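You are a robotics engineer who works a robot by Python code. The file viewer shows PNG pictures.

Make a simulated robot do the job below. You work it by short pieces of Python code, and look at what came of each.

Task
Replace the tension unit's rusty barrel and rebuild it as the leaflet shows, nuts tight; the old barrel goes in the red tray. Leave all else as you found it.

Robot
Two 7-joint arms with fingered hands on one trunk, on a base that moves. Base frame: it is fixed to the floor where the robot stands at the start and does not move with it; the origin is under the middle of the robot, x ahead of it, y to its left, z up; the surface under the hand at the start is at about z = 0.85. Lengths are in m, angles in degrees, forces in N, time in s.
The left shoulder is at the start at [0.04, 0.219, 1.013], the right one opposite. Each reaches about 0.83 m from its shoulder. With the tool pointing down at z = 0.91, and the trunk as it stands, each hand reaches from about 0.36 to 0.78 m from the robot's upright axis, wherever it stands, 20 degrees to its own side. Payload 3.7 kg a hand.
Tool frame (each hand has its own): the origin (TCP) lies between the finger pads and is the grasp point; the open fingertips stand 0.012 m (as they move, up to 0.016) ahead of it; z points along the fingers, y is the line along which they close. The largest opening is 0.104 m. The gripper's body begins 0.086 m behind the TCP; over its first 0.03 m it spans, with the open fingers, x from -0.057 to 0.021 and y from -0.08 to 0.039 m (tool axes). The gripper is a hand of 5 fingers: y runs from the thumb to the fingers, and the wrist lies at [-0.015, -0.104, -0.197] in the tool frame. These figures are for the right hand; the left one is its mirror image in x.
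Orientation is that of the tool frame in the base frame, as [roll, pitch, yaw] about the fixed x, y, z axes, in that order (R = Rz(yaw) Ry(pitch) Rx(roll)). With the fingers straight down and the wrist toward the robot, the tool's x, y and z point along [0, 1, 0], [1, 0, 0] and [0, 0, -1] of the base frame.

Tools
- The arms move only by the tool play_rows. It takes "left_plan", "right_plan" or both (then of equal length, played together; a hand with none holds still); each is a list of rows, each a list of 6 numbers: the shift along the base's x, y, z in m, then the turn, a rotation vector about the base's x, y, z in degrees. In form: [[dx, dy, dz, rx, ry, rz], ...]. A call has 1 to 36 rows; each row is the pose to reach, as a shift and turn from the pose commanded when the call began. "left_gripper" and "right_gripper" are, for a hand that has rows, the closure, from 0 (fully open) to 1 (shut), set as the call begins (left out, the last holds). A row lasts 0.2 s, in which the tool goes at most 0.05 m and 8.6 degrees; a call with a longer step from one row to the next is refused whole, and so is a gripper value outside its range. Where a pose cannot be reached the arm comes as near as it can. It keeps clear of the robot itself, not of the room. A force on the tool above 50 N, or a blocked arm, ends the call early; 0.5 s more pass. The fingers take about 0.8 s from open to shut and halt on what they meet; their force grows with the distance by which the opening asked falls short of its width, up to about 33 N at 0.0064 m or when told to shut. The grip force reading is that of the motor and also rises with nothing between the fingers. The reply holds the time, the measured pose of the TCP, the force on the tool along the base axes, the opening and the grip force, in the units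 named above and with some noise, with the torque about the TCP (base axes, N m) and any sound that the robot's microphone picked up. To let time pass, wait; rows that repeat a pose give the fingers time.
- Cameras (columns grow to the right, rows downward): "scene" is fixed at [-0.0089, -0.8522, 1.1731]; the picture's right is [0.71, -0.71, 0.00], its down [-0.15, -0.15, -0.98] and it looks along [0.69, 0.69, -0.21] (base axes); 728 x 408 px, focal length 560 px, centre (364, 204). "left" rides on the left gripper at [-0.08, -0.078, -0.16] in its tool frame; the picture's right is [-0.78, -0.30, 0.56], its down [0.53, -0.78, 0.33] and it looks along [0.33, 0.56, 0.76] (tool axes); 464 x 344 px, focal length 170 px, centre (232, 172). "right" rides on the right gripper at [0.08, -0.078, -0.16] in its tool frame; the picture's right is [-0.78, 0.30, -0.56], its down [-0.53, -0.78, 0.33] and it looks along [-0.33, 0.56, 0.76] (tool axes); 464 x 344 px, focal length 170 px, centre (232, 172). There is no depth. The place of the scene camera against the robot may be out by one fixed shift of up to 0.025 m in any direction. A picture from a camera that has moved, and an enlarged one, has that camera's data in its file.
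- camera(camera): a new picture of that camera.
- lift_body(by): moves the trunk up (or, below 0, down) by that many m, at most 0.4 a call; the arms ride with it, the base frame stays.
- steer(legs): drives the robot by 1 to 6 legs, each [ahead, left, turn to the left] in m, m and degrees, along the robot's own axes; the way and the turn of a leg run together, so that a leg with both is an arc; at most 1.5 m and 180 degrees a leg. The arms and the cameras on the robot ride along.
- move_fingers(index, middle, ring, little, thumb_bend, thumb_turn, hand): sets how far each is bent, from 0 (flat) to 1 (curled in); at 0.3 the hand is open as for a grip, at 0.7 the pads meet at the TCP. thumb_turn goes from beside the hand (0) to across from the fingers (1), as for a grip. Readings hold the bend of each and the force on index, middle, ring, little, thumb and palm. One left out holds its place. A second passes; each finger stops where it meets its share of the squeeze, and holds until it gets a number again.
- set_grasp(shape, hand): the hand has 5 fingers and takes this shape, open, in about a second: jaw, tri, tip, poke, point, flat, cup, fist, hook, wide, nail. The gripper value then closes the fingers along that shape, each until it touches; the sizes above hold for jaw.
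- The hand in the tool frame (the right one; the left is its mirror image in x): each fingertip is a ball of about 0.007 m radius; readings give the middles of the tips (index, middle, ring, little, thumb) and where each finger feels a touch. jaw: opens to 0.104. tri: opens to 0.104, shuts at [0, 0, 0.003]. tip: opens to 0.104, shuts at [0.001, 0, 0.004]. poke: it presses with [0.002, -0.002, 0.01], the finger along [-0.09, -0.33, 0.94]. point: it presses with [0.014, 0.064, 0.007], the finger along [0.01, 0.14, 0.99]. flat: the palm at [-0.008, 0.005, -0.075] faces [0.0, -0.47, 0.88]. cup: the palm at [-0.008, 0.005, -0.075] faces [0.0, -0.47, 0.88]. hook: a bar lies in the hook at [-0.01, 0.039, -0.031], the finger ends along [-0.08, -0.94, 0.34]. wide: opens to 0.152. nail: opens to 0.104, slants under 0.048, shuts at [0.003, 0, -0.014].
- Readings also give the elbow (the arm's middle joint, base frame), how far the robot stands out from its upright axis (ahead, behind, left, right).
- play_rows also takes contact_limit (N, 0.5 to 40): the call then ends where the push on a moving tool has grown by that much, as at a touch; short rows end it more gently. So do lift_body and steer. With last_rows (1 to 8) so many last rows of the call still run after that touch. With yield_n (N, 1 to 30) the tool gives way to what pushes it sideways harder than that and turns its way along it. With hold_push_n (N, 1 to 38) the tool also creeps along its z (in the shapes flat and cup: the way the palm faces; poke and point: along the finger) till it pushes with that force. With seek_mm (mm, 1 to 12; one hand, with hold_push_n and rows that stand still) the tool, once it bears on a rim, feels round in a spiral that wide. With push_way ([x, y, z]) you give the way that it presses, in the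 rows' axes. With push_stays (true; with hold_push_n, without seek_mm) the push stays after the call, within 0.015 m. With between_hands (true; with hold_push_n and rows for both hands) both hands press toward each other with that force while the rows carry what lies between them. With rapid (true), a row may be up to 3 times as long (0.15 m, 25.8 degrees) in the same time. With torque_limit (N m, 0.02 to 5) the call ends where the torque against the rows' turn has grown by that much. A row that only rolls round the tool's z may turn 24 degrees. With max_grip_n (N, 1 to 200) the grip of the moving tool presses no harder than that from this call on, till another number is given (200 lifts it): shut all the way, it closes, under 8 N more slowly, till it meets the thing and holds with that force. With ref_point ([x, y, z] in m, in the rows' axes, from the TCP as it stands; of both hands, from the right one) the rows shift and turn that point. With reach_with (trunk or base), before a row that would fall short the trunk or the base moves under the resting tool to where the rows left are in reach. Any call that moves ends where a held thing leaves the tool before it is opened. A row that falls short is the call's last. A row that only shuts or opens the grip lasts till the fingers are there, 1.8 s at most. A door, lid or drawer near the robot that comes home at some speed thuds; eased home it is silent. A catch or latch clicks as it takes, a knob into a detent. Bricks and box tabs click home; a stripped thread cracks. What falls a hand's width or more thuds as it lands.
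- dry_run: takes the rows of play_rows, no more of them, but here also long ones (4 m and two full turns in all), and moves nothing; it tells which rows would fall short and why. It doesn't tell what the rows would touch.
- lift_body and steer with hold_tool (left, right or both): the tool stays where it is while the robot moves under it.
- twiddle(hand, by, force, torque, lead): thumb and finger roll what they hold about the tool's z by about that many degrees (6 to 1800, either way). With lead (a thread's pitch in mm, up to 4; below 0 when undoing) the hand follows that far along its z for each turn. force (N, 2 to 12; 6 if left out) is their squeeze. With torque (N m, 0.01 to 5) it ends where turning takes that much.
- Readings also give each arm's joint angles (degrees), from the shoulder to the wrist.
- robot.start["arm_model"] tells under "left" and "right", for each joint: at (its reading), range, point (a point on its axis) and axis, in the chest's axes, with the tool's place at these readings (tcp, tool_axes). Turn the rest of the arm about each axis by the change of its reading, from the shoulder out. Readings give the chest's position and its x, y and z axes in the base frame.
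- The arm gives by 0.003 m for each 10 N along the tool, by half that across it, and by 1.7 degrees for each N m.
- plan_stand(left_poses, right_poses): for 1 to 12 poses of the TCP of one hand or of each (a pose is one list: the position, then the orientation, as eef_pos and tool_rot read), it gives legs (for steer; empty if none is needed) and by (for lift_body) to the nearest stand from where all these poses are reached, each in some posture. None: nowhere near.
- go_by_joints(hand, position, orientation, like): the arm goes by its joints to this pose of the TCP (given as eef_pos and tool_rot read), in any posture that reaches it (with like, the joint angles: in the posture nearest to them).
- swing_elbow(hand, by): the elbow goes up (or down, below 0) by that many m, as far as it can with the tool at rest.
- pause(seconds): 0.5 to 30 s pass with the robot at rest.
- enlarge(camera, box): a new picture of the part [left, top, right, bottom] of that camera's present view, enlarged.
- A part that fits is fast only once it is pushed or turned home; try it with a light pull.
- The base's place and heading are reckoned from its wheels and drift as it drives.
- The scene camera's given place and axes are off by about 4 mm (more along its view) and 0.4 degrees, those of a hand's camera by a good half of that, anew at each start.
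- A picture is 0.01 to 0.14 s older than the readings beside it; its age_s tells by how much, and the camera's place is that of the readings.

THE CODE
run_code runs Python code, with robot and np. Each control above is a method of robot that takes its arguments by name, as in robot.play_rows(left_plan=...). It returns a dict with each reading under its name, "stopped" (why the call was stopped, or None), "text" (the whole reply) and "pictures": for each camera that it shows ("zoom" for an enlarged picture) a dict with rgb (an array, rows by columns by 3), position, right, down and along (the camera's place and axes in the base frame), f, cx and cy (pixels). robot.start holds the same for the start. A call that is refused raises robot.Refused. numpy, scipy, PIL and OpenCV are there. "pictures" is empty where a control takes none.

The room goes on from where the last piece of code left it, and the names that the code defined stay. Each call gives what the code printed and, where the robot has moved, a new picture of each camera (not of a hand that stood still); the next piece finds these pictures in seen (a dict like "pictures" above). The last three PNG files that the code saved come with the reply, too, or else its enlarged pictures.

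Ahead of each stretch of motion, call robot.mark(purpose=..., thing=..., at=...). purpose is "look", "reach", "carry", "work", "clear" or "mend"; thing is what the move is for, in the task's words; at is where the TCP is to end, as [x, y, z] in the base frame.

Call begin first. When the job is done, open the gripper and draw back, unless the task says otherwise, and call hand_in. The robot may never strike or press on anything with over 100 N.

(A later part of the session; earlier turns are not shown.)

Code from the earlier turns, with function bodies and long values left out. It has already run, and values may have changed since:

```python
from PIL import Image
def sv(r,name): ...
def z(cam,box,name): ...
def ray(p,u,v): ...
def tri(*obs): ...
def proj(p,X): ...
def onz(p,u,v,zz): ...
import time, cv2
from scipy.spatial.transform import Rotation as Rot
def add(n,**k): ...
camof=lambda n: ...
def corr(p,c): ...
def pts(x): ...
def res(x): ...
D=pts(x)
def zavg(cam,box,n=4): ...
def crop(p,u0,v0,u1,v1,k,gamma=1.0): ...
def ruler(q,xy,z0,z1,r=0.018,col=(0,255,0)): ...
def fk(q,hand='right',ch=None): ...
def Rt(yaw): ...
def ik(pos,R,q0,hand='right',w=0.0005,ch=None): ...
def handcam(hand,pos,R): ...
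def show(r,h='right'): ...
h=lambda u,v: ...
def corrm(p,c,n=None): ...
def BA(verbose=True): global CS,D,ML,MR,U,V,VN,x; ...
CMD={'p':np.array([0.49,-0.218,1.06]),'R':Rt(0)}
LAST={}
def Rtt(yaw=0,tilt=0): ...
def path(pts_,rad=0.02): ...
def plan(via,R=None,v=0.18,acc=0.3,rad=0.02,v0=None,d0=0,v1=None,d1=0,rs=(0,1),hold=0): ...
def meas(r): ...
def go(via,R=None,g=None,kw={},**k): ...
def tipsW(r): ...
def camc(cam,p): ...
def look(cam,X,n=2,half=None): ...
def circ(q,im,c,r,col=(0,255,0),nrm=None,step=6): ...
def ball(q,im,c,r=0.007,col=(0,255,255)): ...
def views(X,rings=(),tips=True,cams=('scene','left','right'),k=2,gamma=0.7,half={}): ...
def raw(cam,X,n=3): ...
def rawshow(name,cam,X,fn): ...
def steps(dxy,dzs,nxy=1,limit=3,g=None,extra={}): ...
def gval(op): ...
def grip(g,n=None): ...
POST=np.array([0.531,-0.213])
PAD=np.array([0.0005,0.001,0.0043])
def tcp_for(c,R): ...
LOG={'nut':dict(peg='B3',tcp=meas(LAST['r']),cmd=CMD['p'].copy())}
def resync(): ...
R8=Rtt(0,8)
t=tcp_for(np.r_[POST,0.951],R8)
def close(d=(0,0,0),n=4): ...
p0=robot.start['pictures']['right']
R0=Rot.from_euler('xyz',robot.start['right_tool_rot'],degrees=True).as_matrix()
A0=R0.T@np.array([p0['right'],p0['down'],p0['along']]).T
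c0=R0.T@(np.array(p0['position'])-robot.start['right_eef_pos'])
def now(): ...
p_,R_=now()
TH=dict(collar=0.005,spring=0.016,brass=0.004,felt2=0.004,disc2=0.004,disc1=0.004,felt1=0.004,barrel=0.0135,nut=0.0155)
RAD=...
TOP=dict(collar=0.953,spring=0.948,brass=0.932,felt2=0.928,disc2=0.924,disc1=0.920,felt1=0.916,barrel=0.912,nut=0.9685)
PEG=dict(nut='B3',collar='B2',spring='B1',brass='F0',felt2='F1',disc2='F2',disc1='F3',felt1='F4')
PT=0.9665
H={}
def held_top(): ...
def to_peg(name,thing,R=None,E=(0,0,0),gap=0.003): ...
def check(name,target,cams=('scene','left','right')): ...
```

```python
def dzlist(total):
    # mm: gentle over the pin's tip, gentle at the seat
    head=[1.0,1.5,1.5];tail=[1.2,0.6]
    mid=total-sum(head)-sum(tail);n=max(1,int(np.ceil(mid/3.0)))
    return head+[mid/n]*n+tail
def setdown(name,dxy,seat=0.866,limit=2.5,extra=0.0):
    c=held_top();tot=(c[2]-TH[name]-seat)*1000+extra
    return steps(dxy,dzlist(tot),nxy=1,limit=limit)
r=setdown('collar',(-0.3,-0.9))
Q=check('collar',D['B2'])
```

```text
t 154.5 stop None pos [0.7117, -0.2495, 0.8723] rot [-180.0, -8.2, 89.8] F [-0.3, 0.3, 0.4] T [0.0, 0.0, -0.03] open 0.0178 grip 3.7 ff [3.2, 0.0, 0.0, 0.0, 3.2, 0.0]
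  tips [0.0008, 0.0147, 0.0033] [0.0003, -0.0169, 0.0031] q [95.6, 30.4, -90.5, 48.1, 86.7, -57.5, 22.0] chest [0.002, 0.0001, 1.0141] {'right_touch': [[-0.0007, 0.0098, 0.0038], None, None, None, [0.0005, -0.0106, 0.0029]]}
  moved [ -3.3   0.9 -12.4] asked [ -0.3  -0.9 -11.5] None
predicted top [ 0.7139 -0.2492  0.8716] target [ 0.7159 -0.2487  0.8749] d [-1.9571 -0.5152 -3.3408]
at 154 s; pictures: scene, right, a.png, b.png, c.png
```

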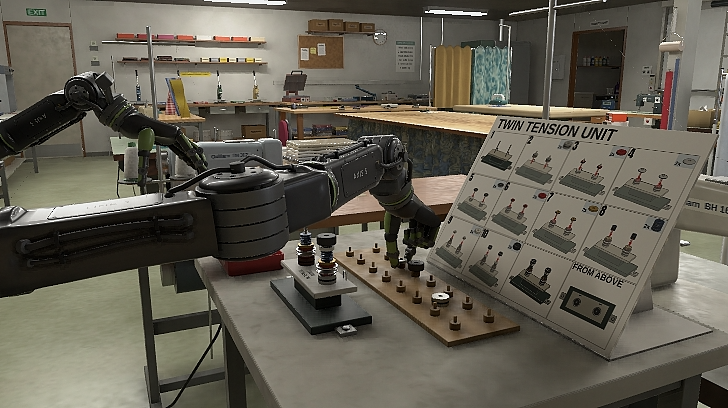

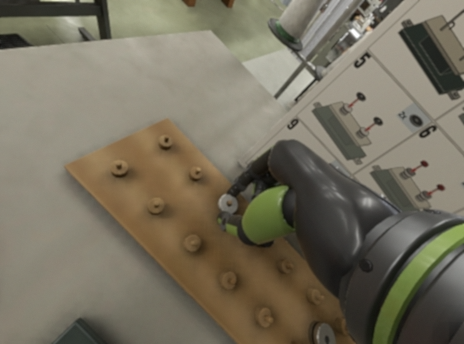

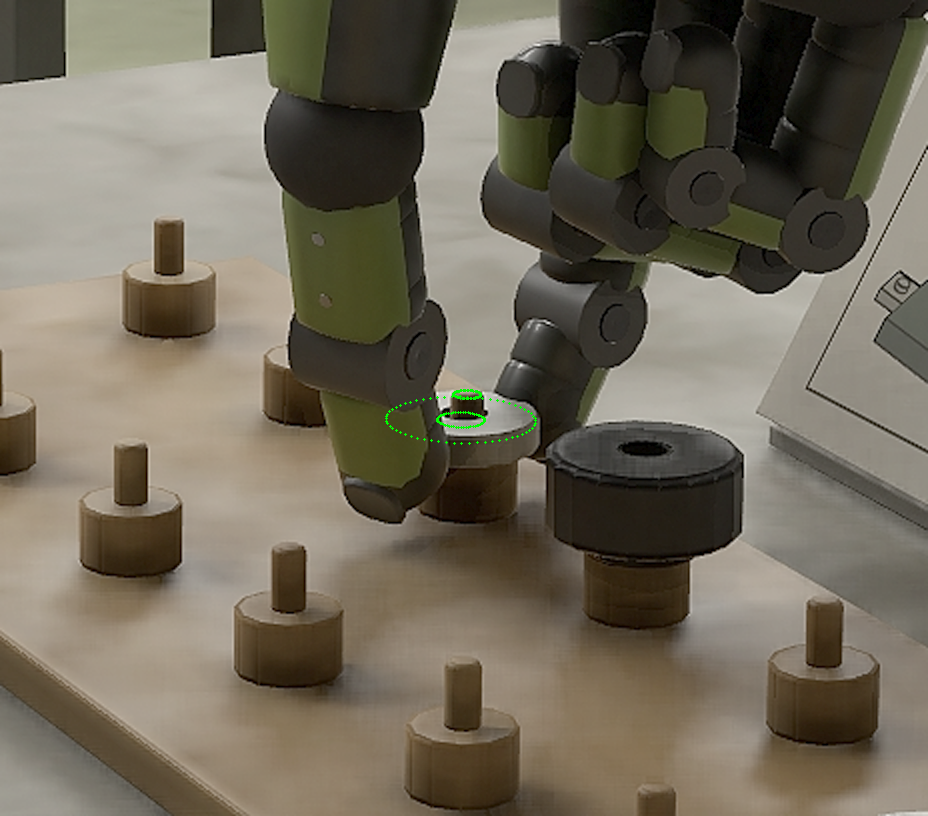

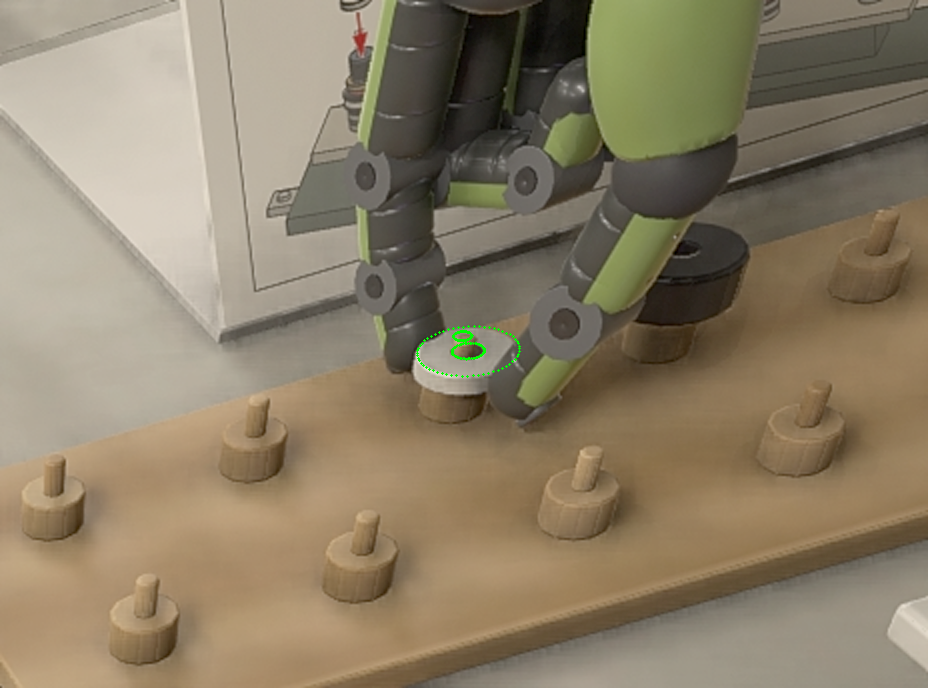

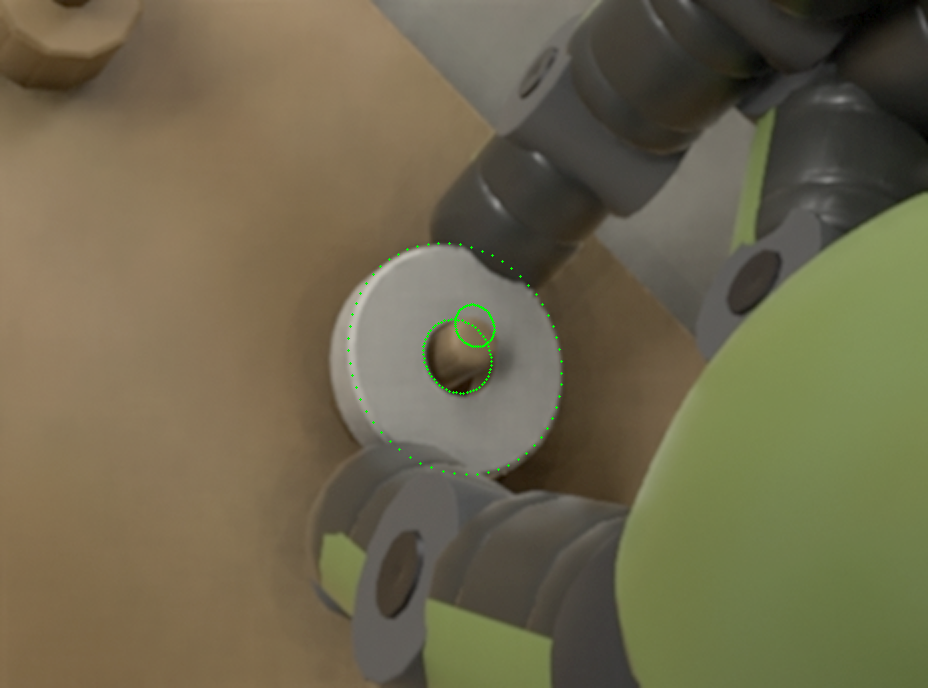

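```python
EP=np.array([-0.8,-0.9,-0.5])
def release(name,thing,extra=0.009):
    LOG.setdefault(name,{}).update(cmd=CMD['p'].copy(),R=CMD['R'].copy(),pose=now(),off=H['off'].copy())
    robot.mark(purpose='clear',thing=thing,at=(CMD['p']+[0,0,0.03]).tolist())
    return grip(gval(2*RAD[name]+extra))
def to_post(name,thing,zc,R=None,op=None,E=None):
    R=CMD['R'] if R is None else R
    t=tcp_for(np.r_[POST,zc],R)-(EP if E is None else np.array(E))/1000
    robot.mark(purpose='reach',thing=thing,at=t.tolist())
    dd=CMD['p'][:2]-t[:2];dd/=np.linalg.norm(dd)
    via=[np.r_[CMD['p'][:2],0.925],np.r_[t[:2]+dd*0.045,0.997],np.r_[t[:2],0.997],t]
    op=2*RAD[name]+0.011 if op is None else op
    return go(via,R,g=gval(op),rad=[0.035,0.03,0.016],rs=(0.1,0.65),v0=0.05,d0=0.006,v1=0.04,d1=0.008,hold=1)
release('collar','white collar')
r=to_post('spring','spring',0.9425,op=0.031)
p_,R_=now();print(p_,(p_-CMD['p'])*1000,'pad',p_+R_@PAD)
Q=views(np.r_[POST,0.945],rings=[(np.r_[POST,0.948],0.0085),(np.r_[POST,PT],0.002)])
```

```text
t 155.8 stop None pos [0.7117, -0.2496, 0.8722] rot [-180.0, -8.2, 89.7] F [-0.4, 0.7, 0.0] T [-0.01, 0.0, 0.02] open 0.0331 grip 0.0 ff [0.0, 0.1, 0.1, 0.0, 0.0, 0.0]
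  tips [0.001, 0.0229, 0.0042] [0.0, -0.0246, 0.003] q [95.6, 30.4, -90.5, 48.1, 86.7, -57.5, 22.0] chest [0.002, 0.0001, 1.0141] {}
t 158.8 stop None pos [0.5306, -0.2133, 0.9469] rot [-180.0, -8.2, 89.7] F [-0.4, 0.5, 1.3] T [0.01, 0.01, 0.0] open 0.0331 grip 0.0 ff [0.0, 0.1, 0.0, 0.0, 0.1, 0.0]
  tips [0.001, 0.0229, 0.0042] [0.0, -0.0246, 0.003] q [111.1, 54.3, -93.1, 104.0, 80.7, -71.7, 55.4] chest [0.0013, 0.0005, 1.0111] {}
  rows 13 meas-cmd [-0.2 -0.1 -0.3]
[ 0.5284 -0.2144  0.9469] [-2.393  -1.1718 -0.2654] pad [ 0.5294 -0.2133  0.9427]
at 159 s; pictures: scene, right, a.png, b.png, c.png
```

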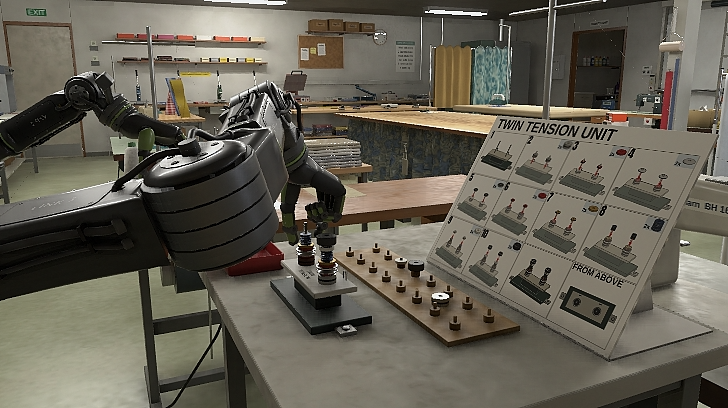

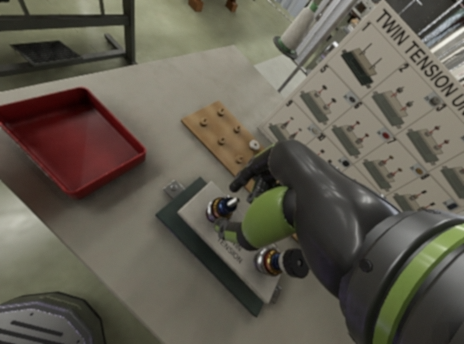

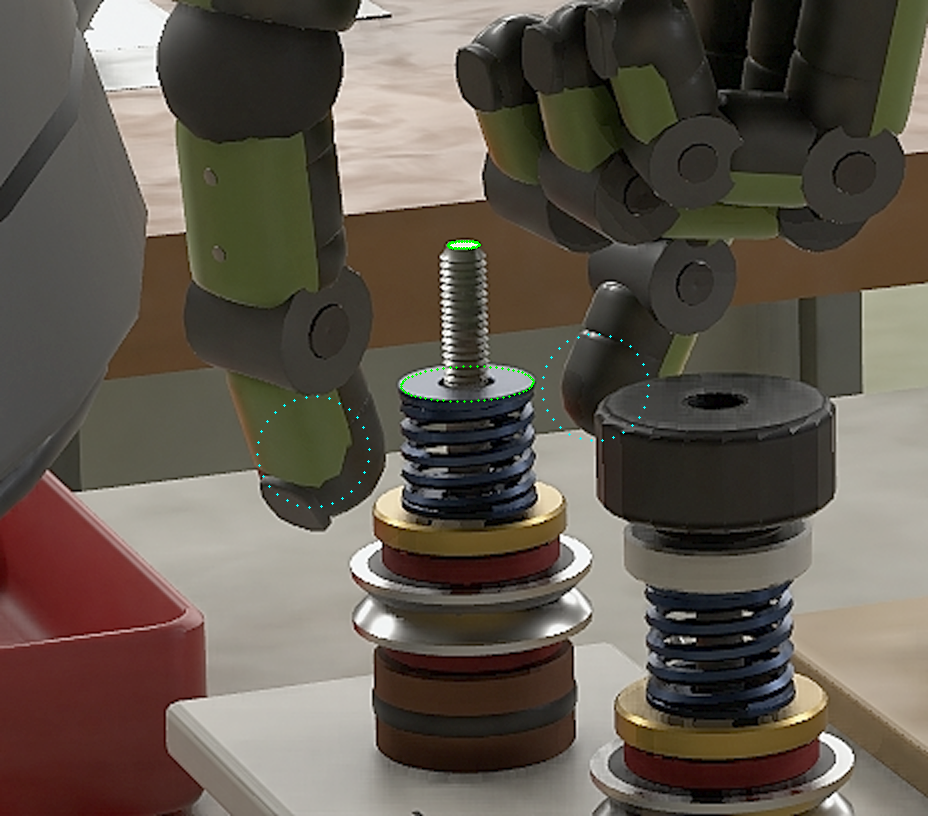

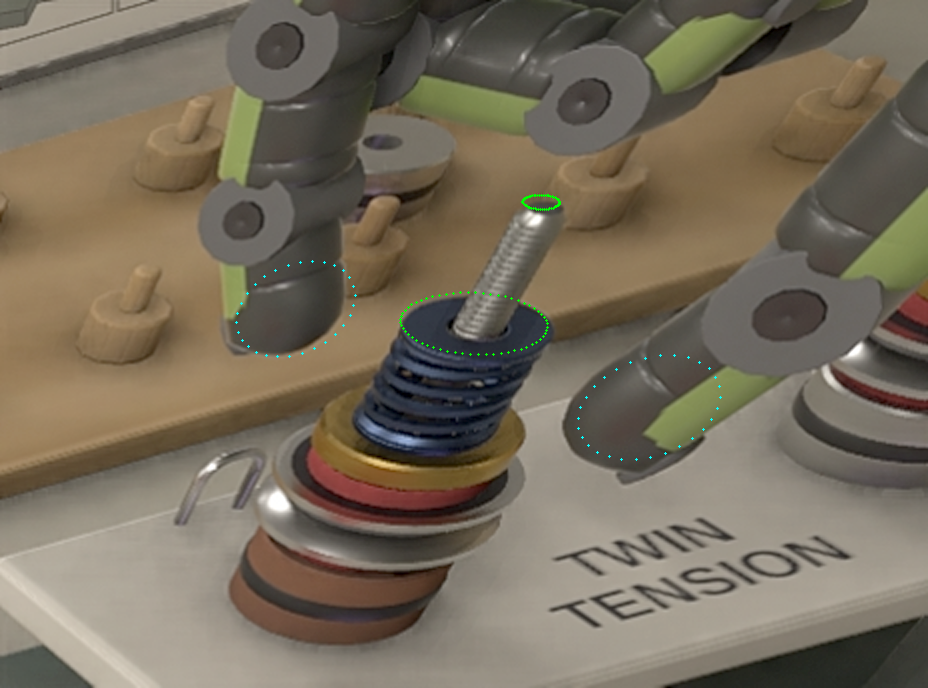

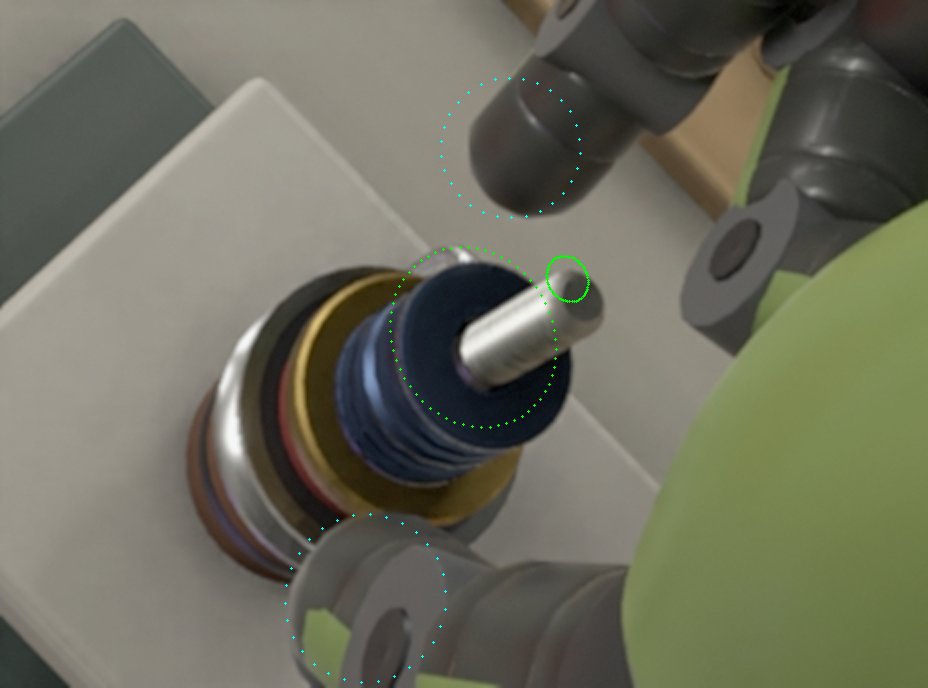

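```python
def close(d=(0,0,0),n=4):
    d=np.array(d)/1000
    if np.any(d):
        r=robot.play_rows(right_plan=[list(d)+[0,0,0]]*4,right_gripper=1.0,max_grip_n=n)
    else: r=robot.play_rows(right_plan=[[0.0]*6],right_gripper=1.0,max_grip_n=n)
    LAST['r']=r;CMD['p']=CMD['p']+d;show(r);return r
r=close((0.3,-1.0,0))
Q=views(np.r_[POST,0.945],rings=[(np.r_[POST,0.948],0.0085),(np.r_[POST,PT],0.002)],cams=('left','right'),tips=False)
p_,R_=now();print(p_,(p_-CMD['p'])*1000,'pad',p_+R_@PAD)
```

```text
t 160.0 stop None pos [0.5308, -0.2142, 0.9457] rot [-180.0, -8.2, 89.7] F [0.0, -0.3, -0.2] T [0.0, -0.03, 0.0] open 0.0122 grip 3.7 ff [3.2, 0.0, 0.0, 0.0, 3.5, 0.0]
  tips [0.0011, 0.0127, 0.0051] [0.0001, -0.0146, 0.0026] q [111.0, 54.4, -93.1, 103.9, 80.7, -71.7, 55.3] chest [0.0012, 0.0006, 1.011] {'right_touch': [[0.0, 0.0072, 0.0047], None, None, None, [0.0, -0.009, 0.0029]]}
[ 0.5299 -0.2142  0.9457] [-1.1804  0.0082 -1.5088] pad [ 0.5309 -0.2131  0.9415]
at 160 s; pictures: scene, right, a.png, b.png
```

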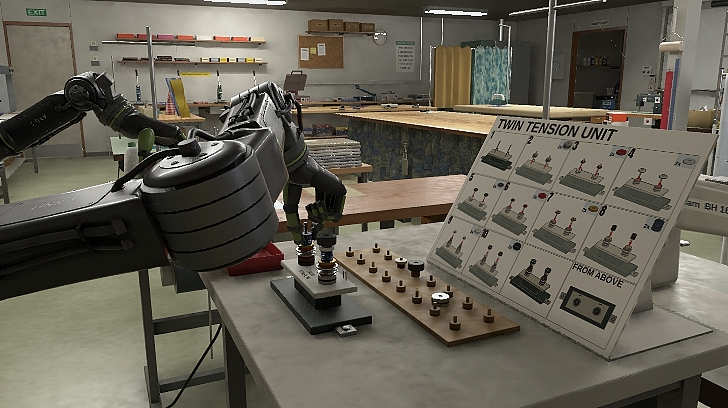

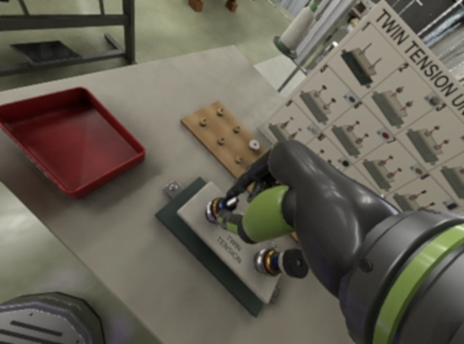

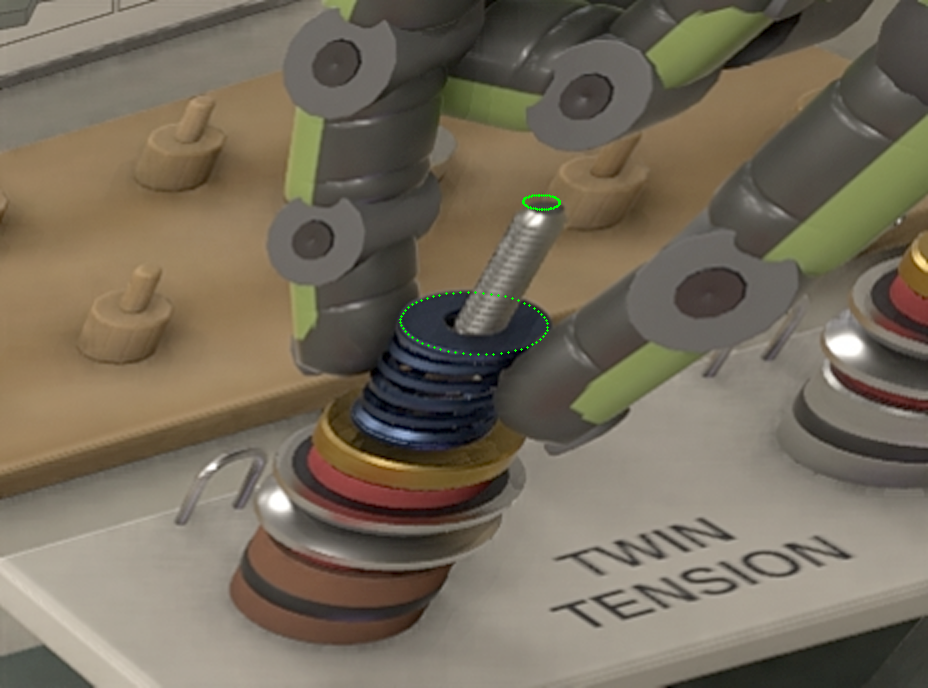

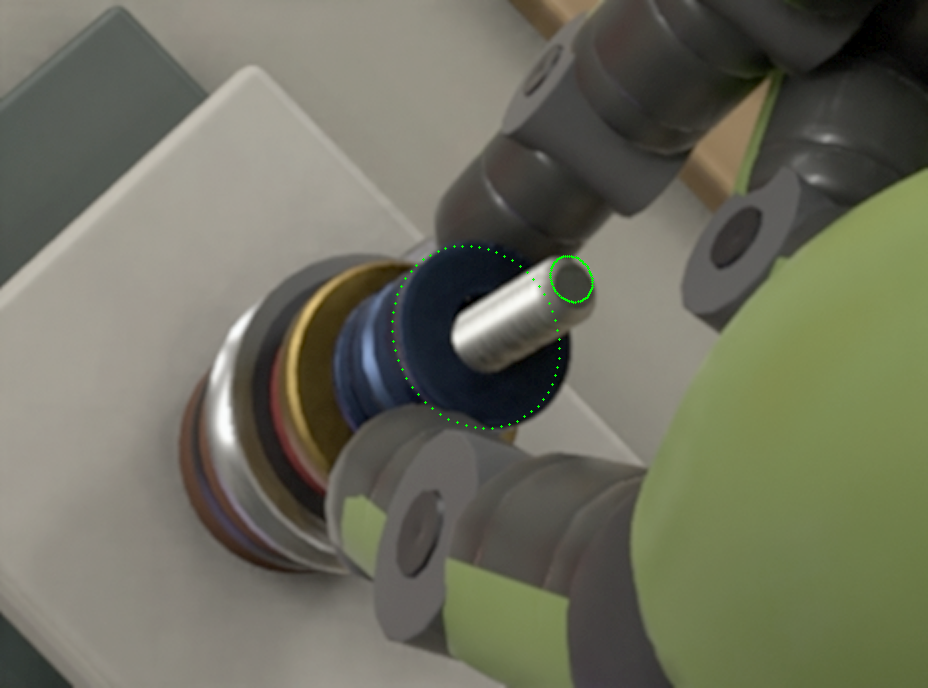

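```python
H['dxy']=np.array([0.0003,-0.0006])
r=to_peg('spring','spring',E=(-0.3,0.6,-0.5))
Q=check('spring',D['B1'])
```

```text
part top in tool [ 0.914   1.3827 -2.2102]
t 163.2 stop None pos [0.733, -0.2023, 0.8926] rot [-180.0, -8.2, 89.8] F [-0.5, -0.3, 0.2] T [-0.02, -0.02, 0.0] open 0.0108 grip 4.1 ff [3.9, 0.2, 0.0, 0.1, 3.9, 0.1]
  tips [0.0011, 0.0125, 0.0043] [0.0001, -0.0146, 0.0026] q [97.4, 20.3, -90.3, 37.1, 87.7, -59.3, 20.9] chest [0.0022, 0.0007, 1.012] {'right_touch': [[-0.0005, 0.0069, 0.0039], None, None, None, [0.0014, -0.009, 0.0029]]}
  rows 15 meas-cmd [0.9 0.6 0.5]
predicted top [ 0.731  -0.2015  0.894 ] target [ 0.7332 -0.2017  0.8749] d [-2.1152  0.153  19.0786]
at 163 s; pictures: scene, right, a.png, b.png, c.png
```

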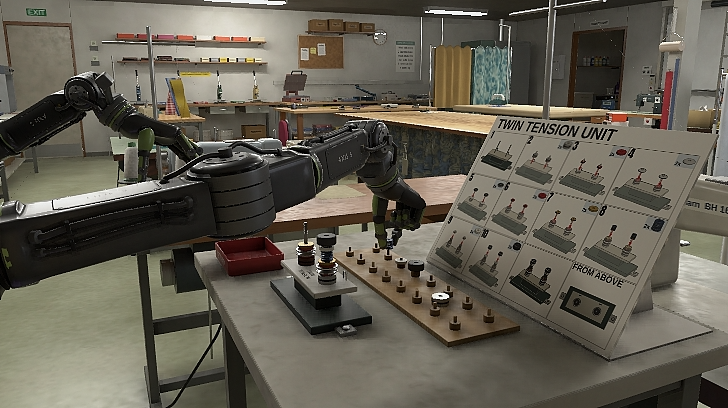

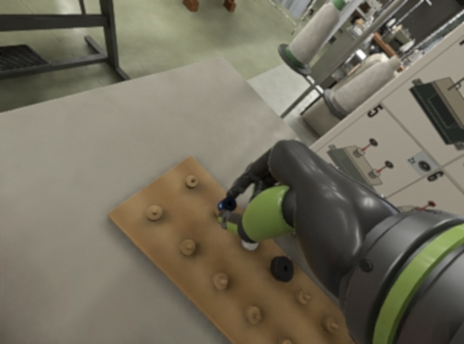

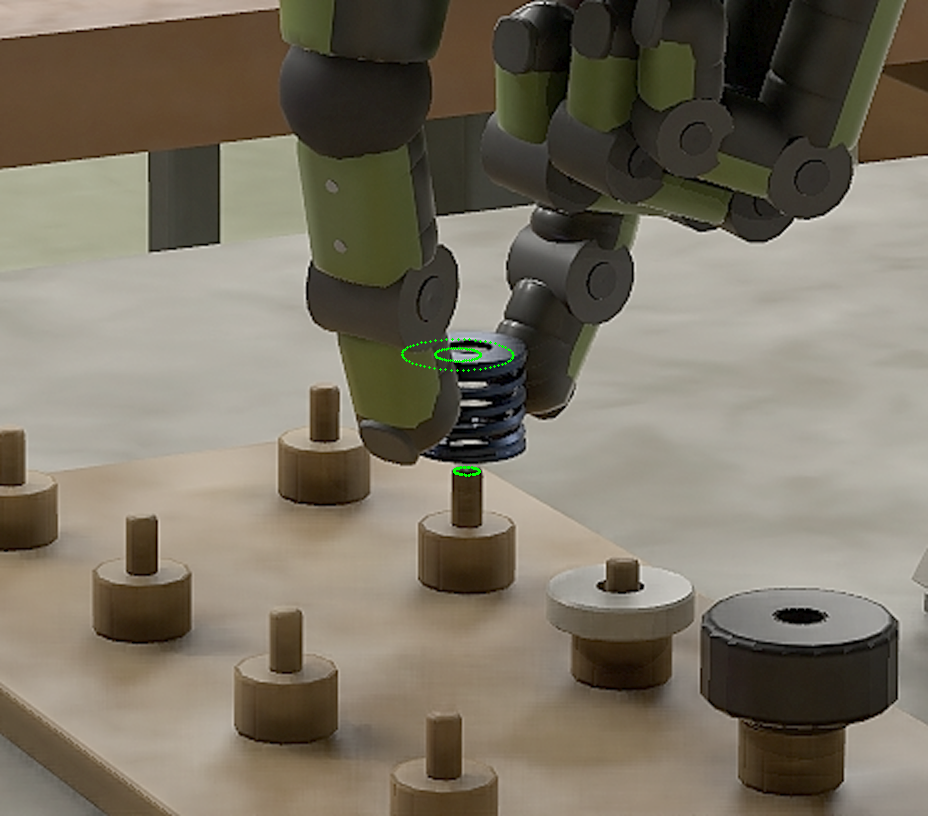

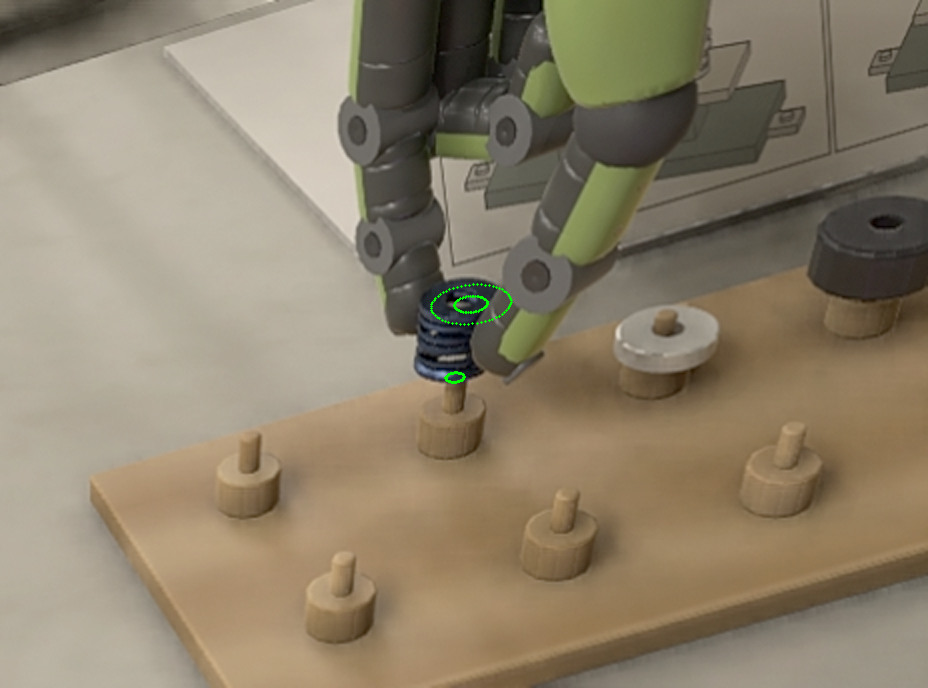

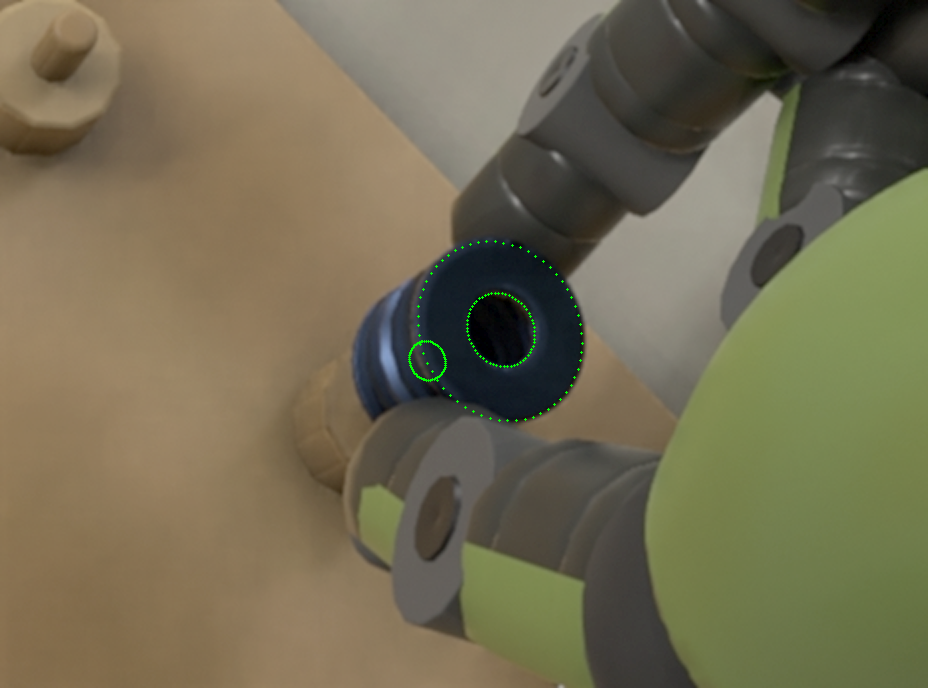

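```python
def check2(name,target,ztop=None,fn='a.png',right=False,span=0.024):
    if ztop is None: ztop=held_top()[2]
    c=np.r_[target[:2],ztop];ims=[];out={}
    for cam in ('scene','left')+(('right',) if right else ()):
        mid=(c+target)/2-[0,0,0.002]
        p=look(cam,mid,n=3);u,v=proj(p,mid);dist=np.linalg.norm(mid-p['position'])
        hw=int(np.linalg.norm(proj(p,mid+np.cross((mid-p['position'])/dist,[0,0,1])*span)-[u,v]))
        Hh,W=p['rgb'].shape[:2];hw=min(hw,Hh//2)
        u0=int(np.clip(u-hw,0,W-2*hw));v0=int(np.clip(v-hw,0,Hh-2*hw))
        q=crop(p,u0,v0,u0+2*hw,v0+2*hw,660/(2*hw),0.65);im=q['rgb'].copy()
        circ(q,im,c,RAD[name],step=5);circ(q,im,c,0.0035,step=15);circ(q,im,c-[0,0,TH[name]],RAD[name],col=(255,255,0),step=10)
        circ(q,im,target,0.002,col=(0,255,255),step=20)
        if target[2]<0.9: circ(q,im,target-[0,0,0.009],0.0075,col=(0,255,255),step=15);circ(q,im,target-[0,0,0.0185],0.0075,col=(0,255,255),step=15)
        uc,vc=proj(q,c);ut,vt=proj(q,target)
        cv2.putText(im,'%s top(%d,%d) tgt(%d,%d)'%(cam,uc,vc,ut,vt),(8,650),0,0.6,(0,255,0),1)
        ims.append(im[:660,:660]);out[cam]=q
    for i,(im,nm) in enumerate(zip(ims,'abc')):Image.fromarray(im).save(nm+'.png')
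    H['c']=c;H['tgt']=target
    return out
def solve(Q,ds,dl,dr=None,ts=(0,0),tl=(0,0),tr=(0,0)):
    # pixel offsets of the real part from the drawn rings, less those of the real pin from its drawn ring
    c=H['c'];obs=[]
    for cam,d,t in(('scene',ds,ts),('left',dl,tl),('right',dr,tr)):
        if d is not None: obs.append((Q[cam],*(proj(Q[cam],c)+np.array(d)-np.array(t))))
    X,e=tri(*obs);print('offset mm',(X-c)*1000,'resid',np.round(np.array(e)*1000,2));H['top']=X;return (X-c)*1000
Q=check2('spring',D['B1'])
```

```text
at 163 s; pictures: a.png, b.png
```

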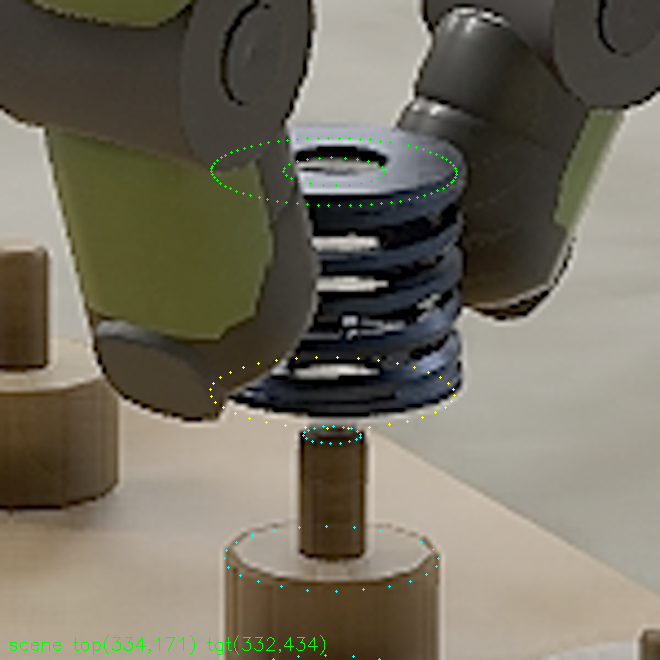

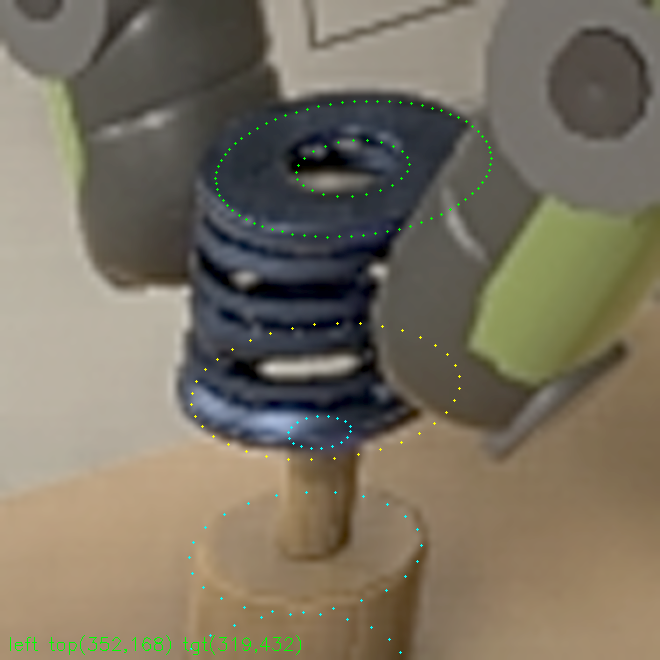

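```python
o=solve(Q,(5,-12),(-12,-8),tl=(4,-2))
def setdown(name,o,seat=0.8665,limit=2.5):
    tot=(H['top'][2]-TH[name]-seat)*1000
    return steps((-o[0],-o[1]),dzlist(tot),nxy=1,limit=limit)
r=setdown('spring',o)
Q=check2('spring',D['B1'],ztop=0.8665+0.016)
```

```text
offset mm [0.9656 0.5623 0.4642] resid [0.14 0.14]
t 165.2 stop None pos [0.7316, -0.2041, 0.8816] rot [-180.0, -8.2, 89.7] F [-0.1, 1.2, 0.8] T [-0.01, -0.02, 0.0] open 0.0108 grip 4.3 ff [4.1, 0.0, 0.0, 0.0, 4.0, 0.0]
  tips [0.0011, 0.0125, 0.0043] [0.0001, -0.0146, 0.0026] q [96.3, 21.5, -90.4, 39.2, 86.8, -58.3, 22.1] chest [0.0021, 0.0006, 1.012] {'right_touch': [[0.0001, 0.0072, 0.0038], None, None, None, [0.0014, -0.0094, 0.0032]]}
  moved [ -1.4  -1.8 -11. ] asked [ -1.   -0.6 -12. ] None
at 165 s; pictures: scene, right, a.png, b.png
```

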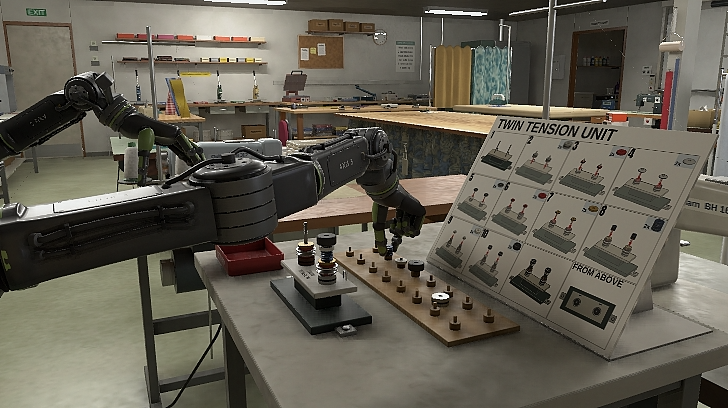

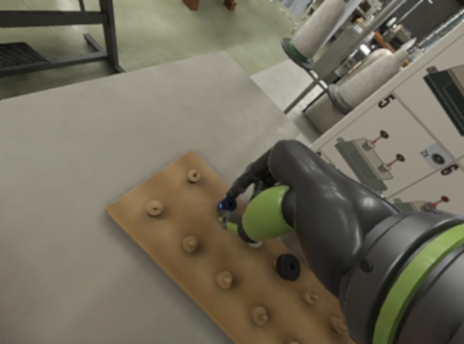

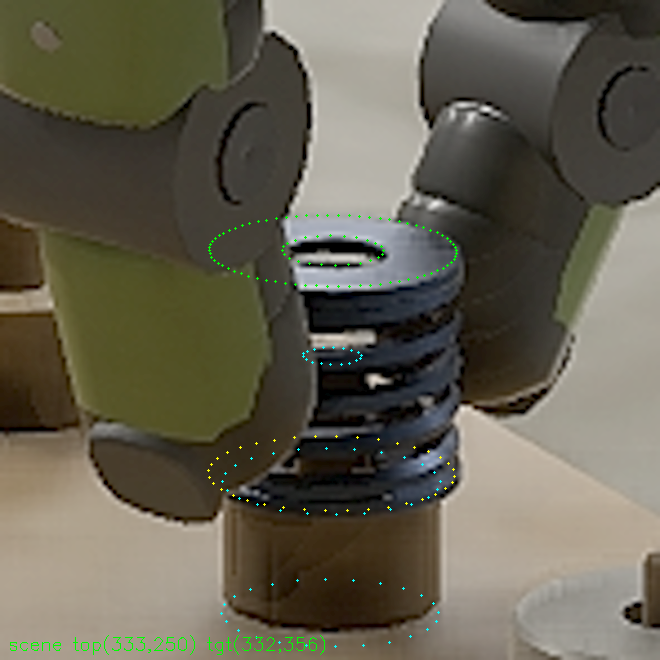

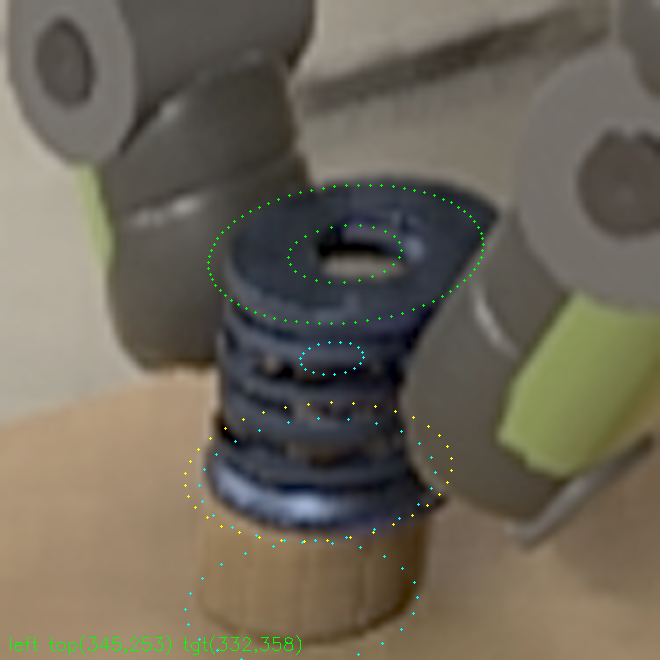

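```python
release('spring','spring')
EP=np.array([-1.0,0.0,-0.8])
r=to_post('brass','brass washer',0.931)
p_,R_=now();print(p_,(p_-CMD['p'])*1000,'pad',p_+R_@PAD)
Q=views(np.r_[POST,0.940],rings=[(np.r_[POST,0.932],0.0125),(np.r_[POST,PT],0.002)],tips=False)
```

```text
t 166.7 stop None pos [0.7316, -0.204, 0.8814] rot [-180.0, -8.2, 89.7] F [-0.1, 0.1, 0.4] T [0.0, 0.0, -0.03] open 0.0253 grip 0.1 ff [0.0, 0.1, 0.0, 0.0, 0.1, 0.0]
  tips [0.0002, 0.0208, 0.0041] [-0.0003, -0.0218, 0.0026] q [96.3, 21.5, -90.4, 39.2, 86.8, -58.3, 22.1] chest [0.0022, 0.0006, 1.012] {}
t 169.7 stop None pos [0.5306, -0.2161, 0.9365] rot [-180.0, -8.2, 89.7] F [0.1, 0.5, 0.0] T [0.0, 0.0, 0.0] open 0.034 grip 0.0 ff [0.0, 0.1, 0.0, 0.0, 0.0, 0.1]
  tips [0.0001, 0.0259, 0.0035] [0.0002, -0.0274, 0.0034] q [109.3, 55.0, -92.8, 104.7, 79.3, -70.9, 55.7] chest [0.0027, -0.0003, 1.0111] {}
  rows 13 meas-cmd [-0.4 -2.   0.5]
[ 0.5295 -0.2151  0.9354] [-1.5047 -1.0313 -0.6167] pad [ 0.5305 -0.214   0.9312]
at 170 s; pictures: scene, right, a.png, b.png, c.png
```

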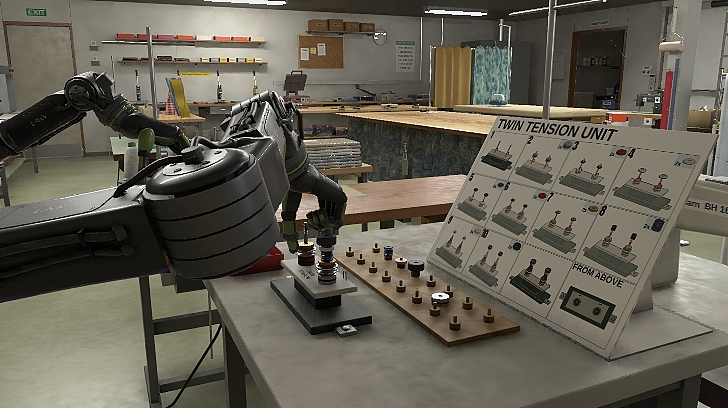

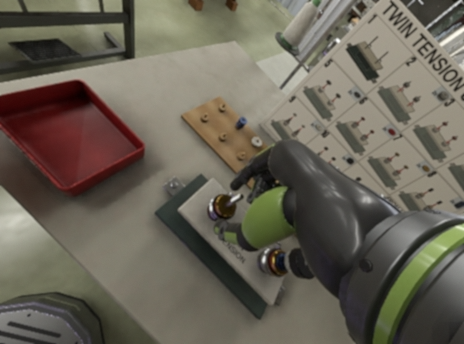

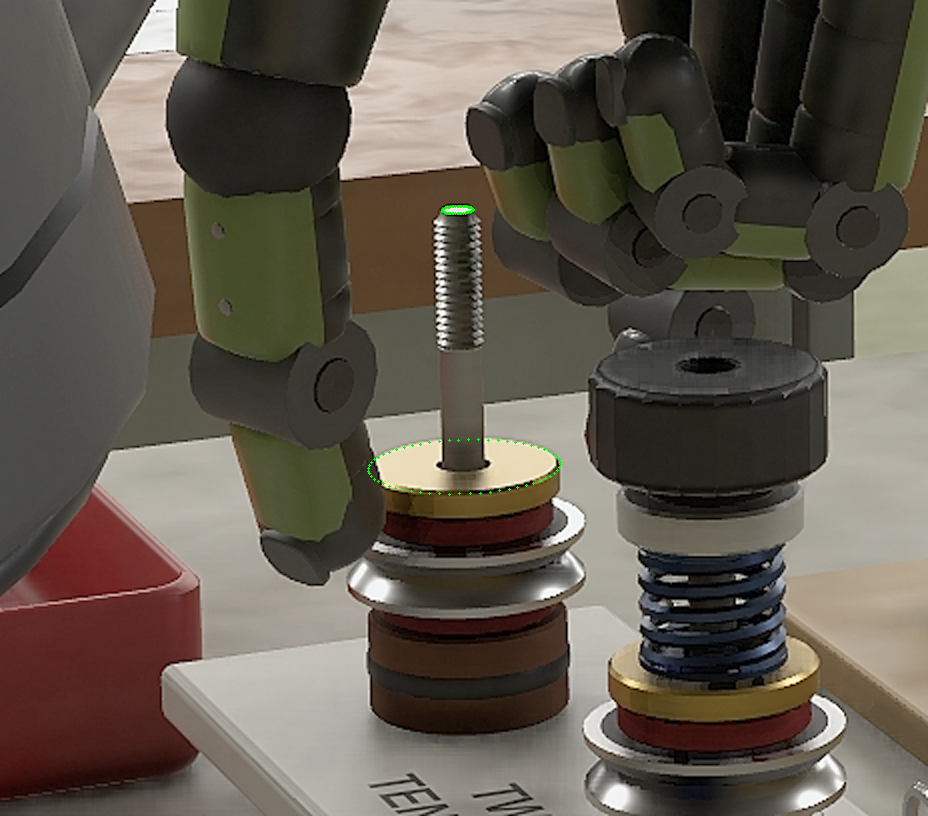

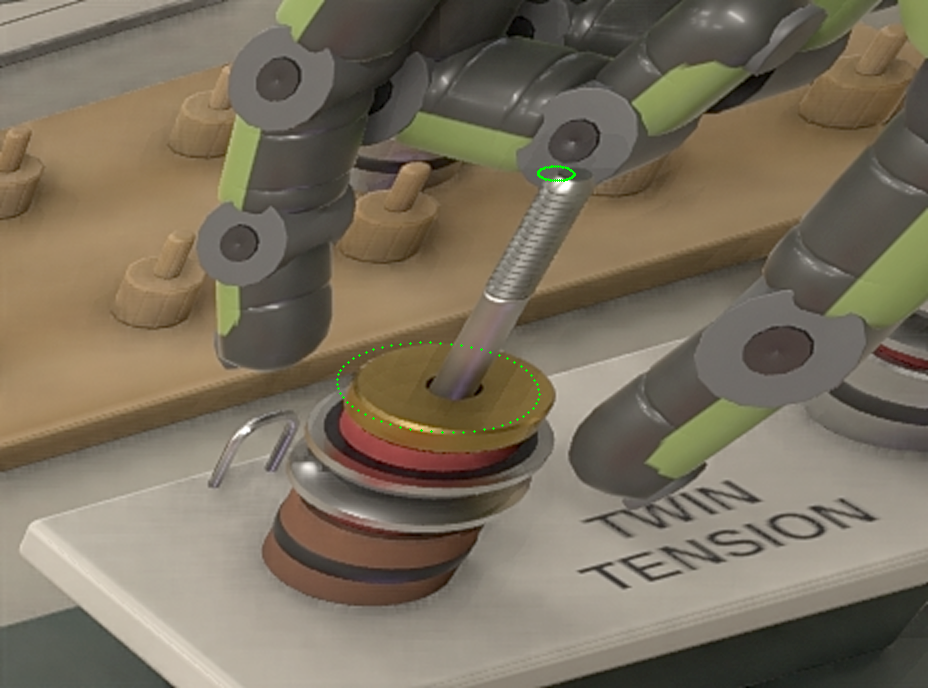

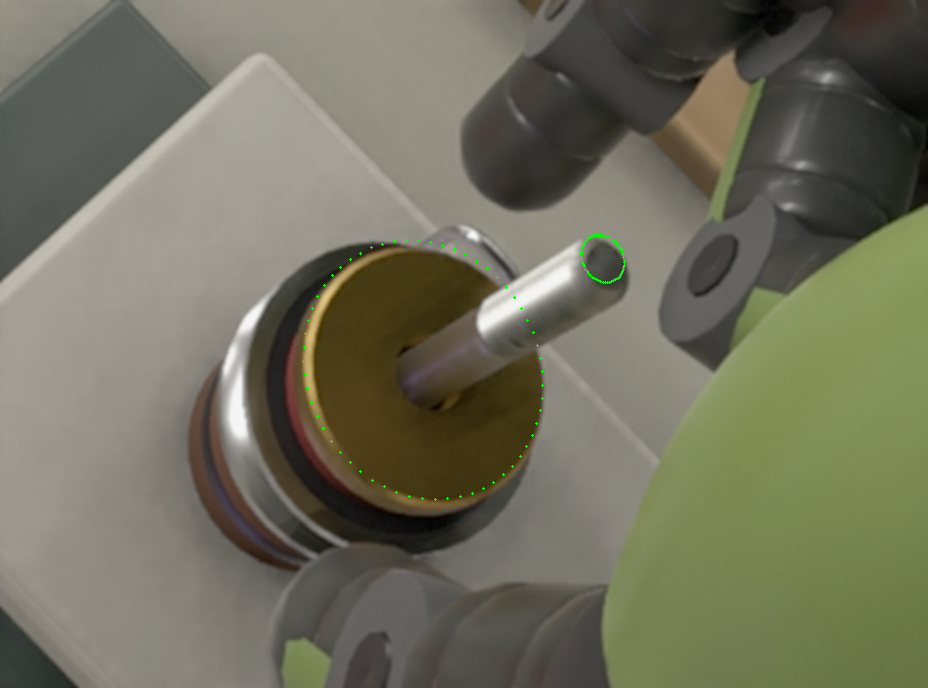

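```python
r=close((0.3,0.9,0))
p_,R_=now();print(p_,(p_-CMD['p'])*1000,'pad',p_+R_@PAD)
Q=views(np.r_[POST,0.935],rings=[(np.r_[POST,PT],0.002)],tips=False,cams=('scene','left'))
```

```text
t 171.3 stop None pos [0.5314, -0.2136, 0.9355] rot [-180.0, -8.2, 89.7] F [-0.1, -0.5, 0.0] T [0.01, -0.01, 0.02] open 0.0156 grip 3.6 ff [4.9, 0.1, 0.0, 0.0, 5.4, 0.1]
  tips [-0.0005, 0.0155, 0.0042] [-0.0009, -0.0179, 0.0025] q [109.3, 54.7, -92.8, 104.7, 79.2, -71.0, 55.9] chest [0.0027, -0.0004, 1.0111] {'right_touch': [[-0.0005, 0.0104, 0.0041], None, None, None, [-0.0003, -0.0123, 0.0022]]}
[ 0.5301 -0.2135  0.9352] [-1.1559 -0.2917 -0.7874] pad [ 0.5312 -0.2124  0.931 ]
at 171 s; pictures: scene, right, a.png, b.png
```

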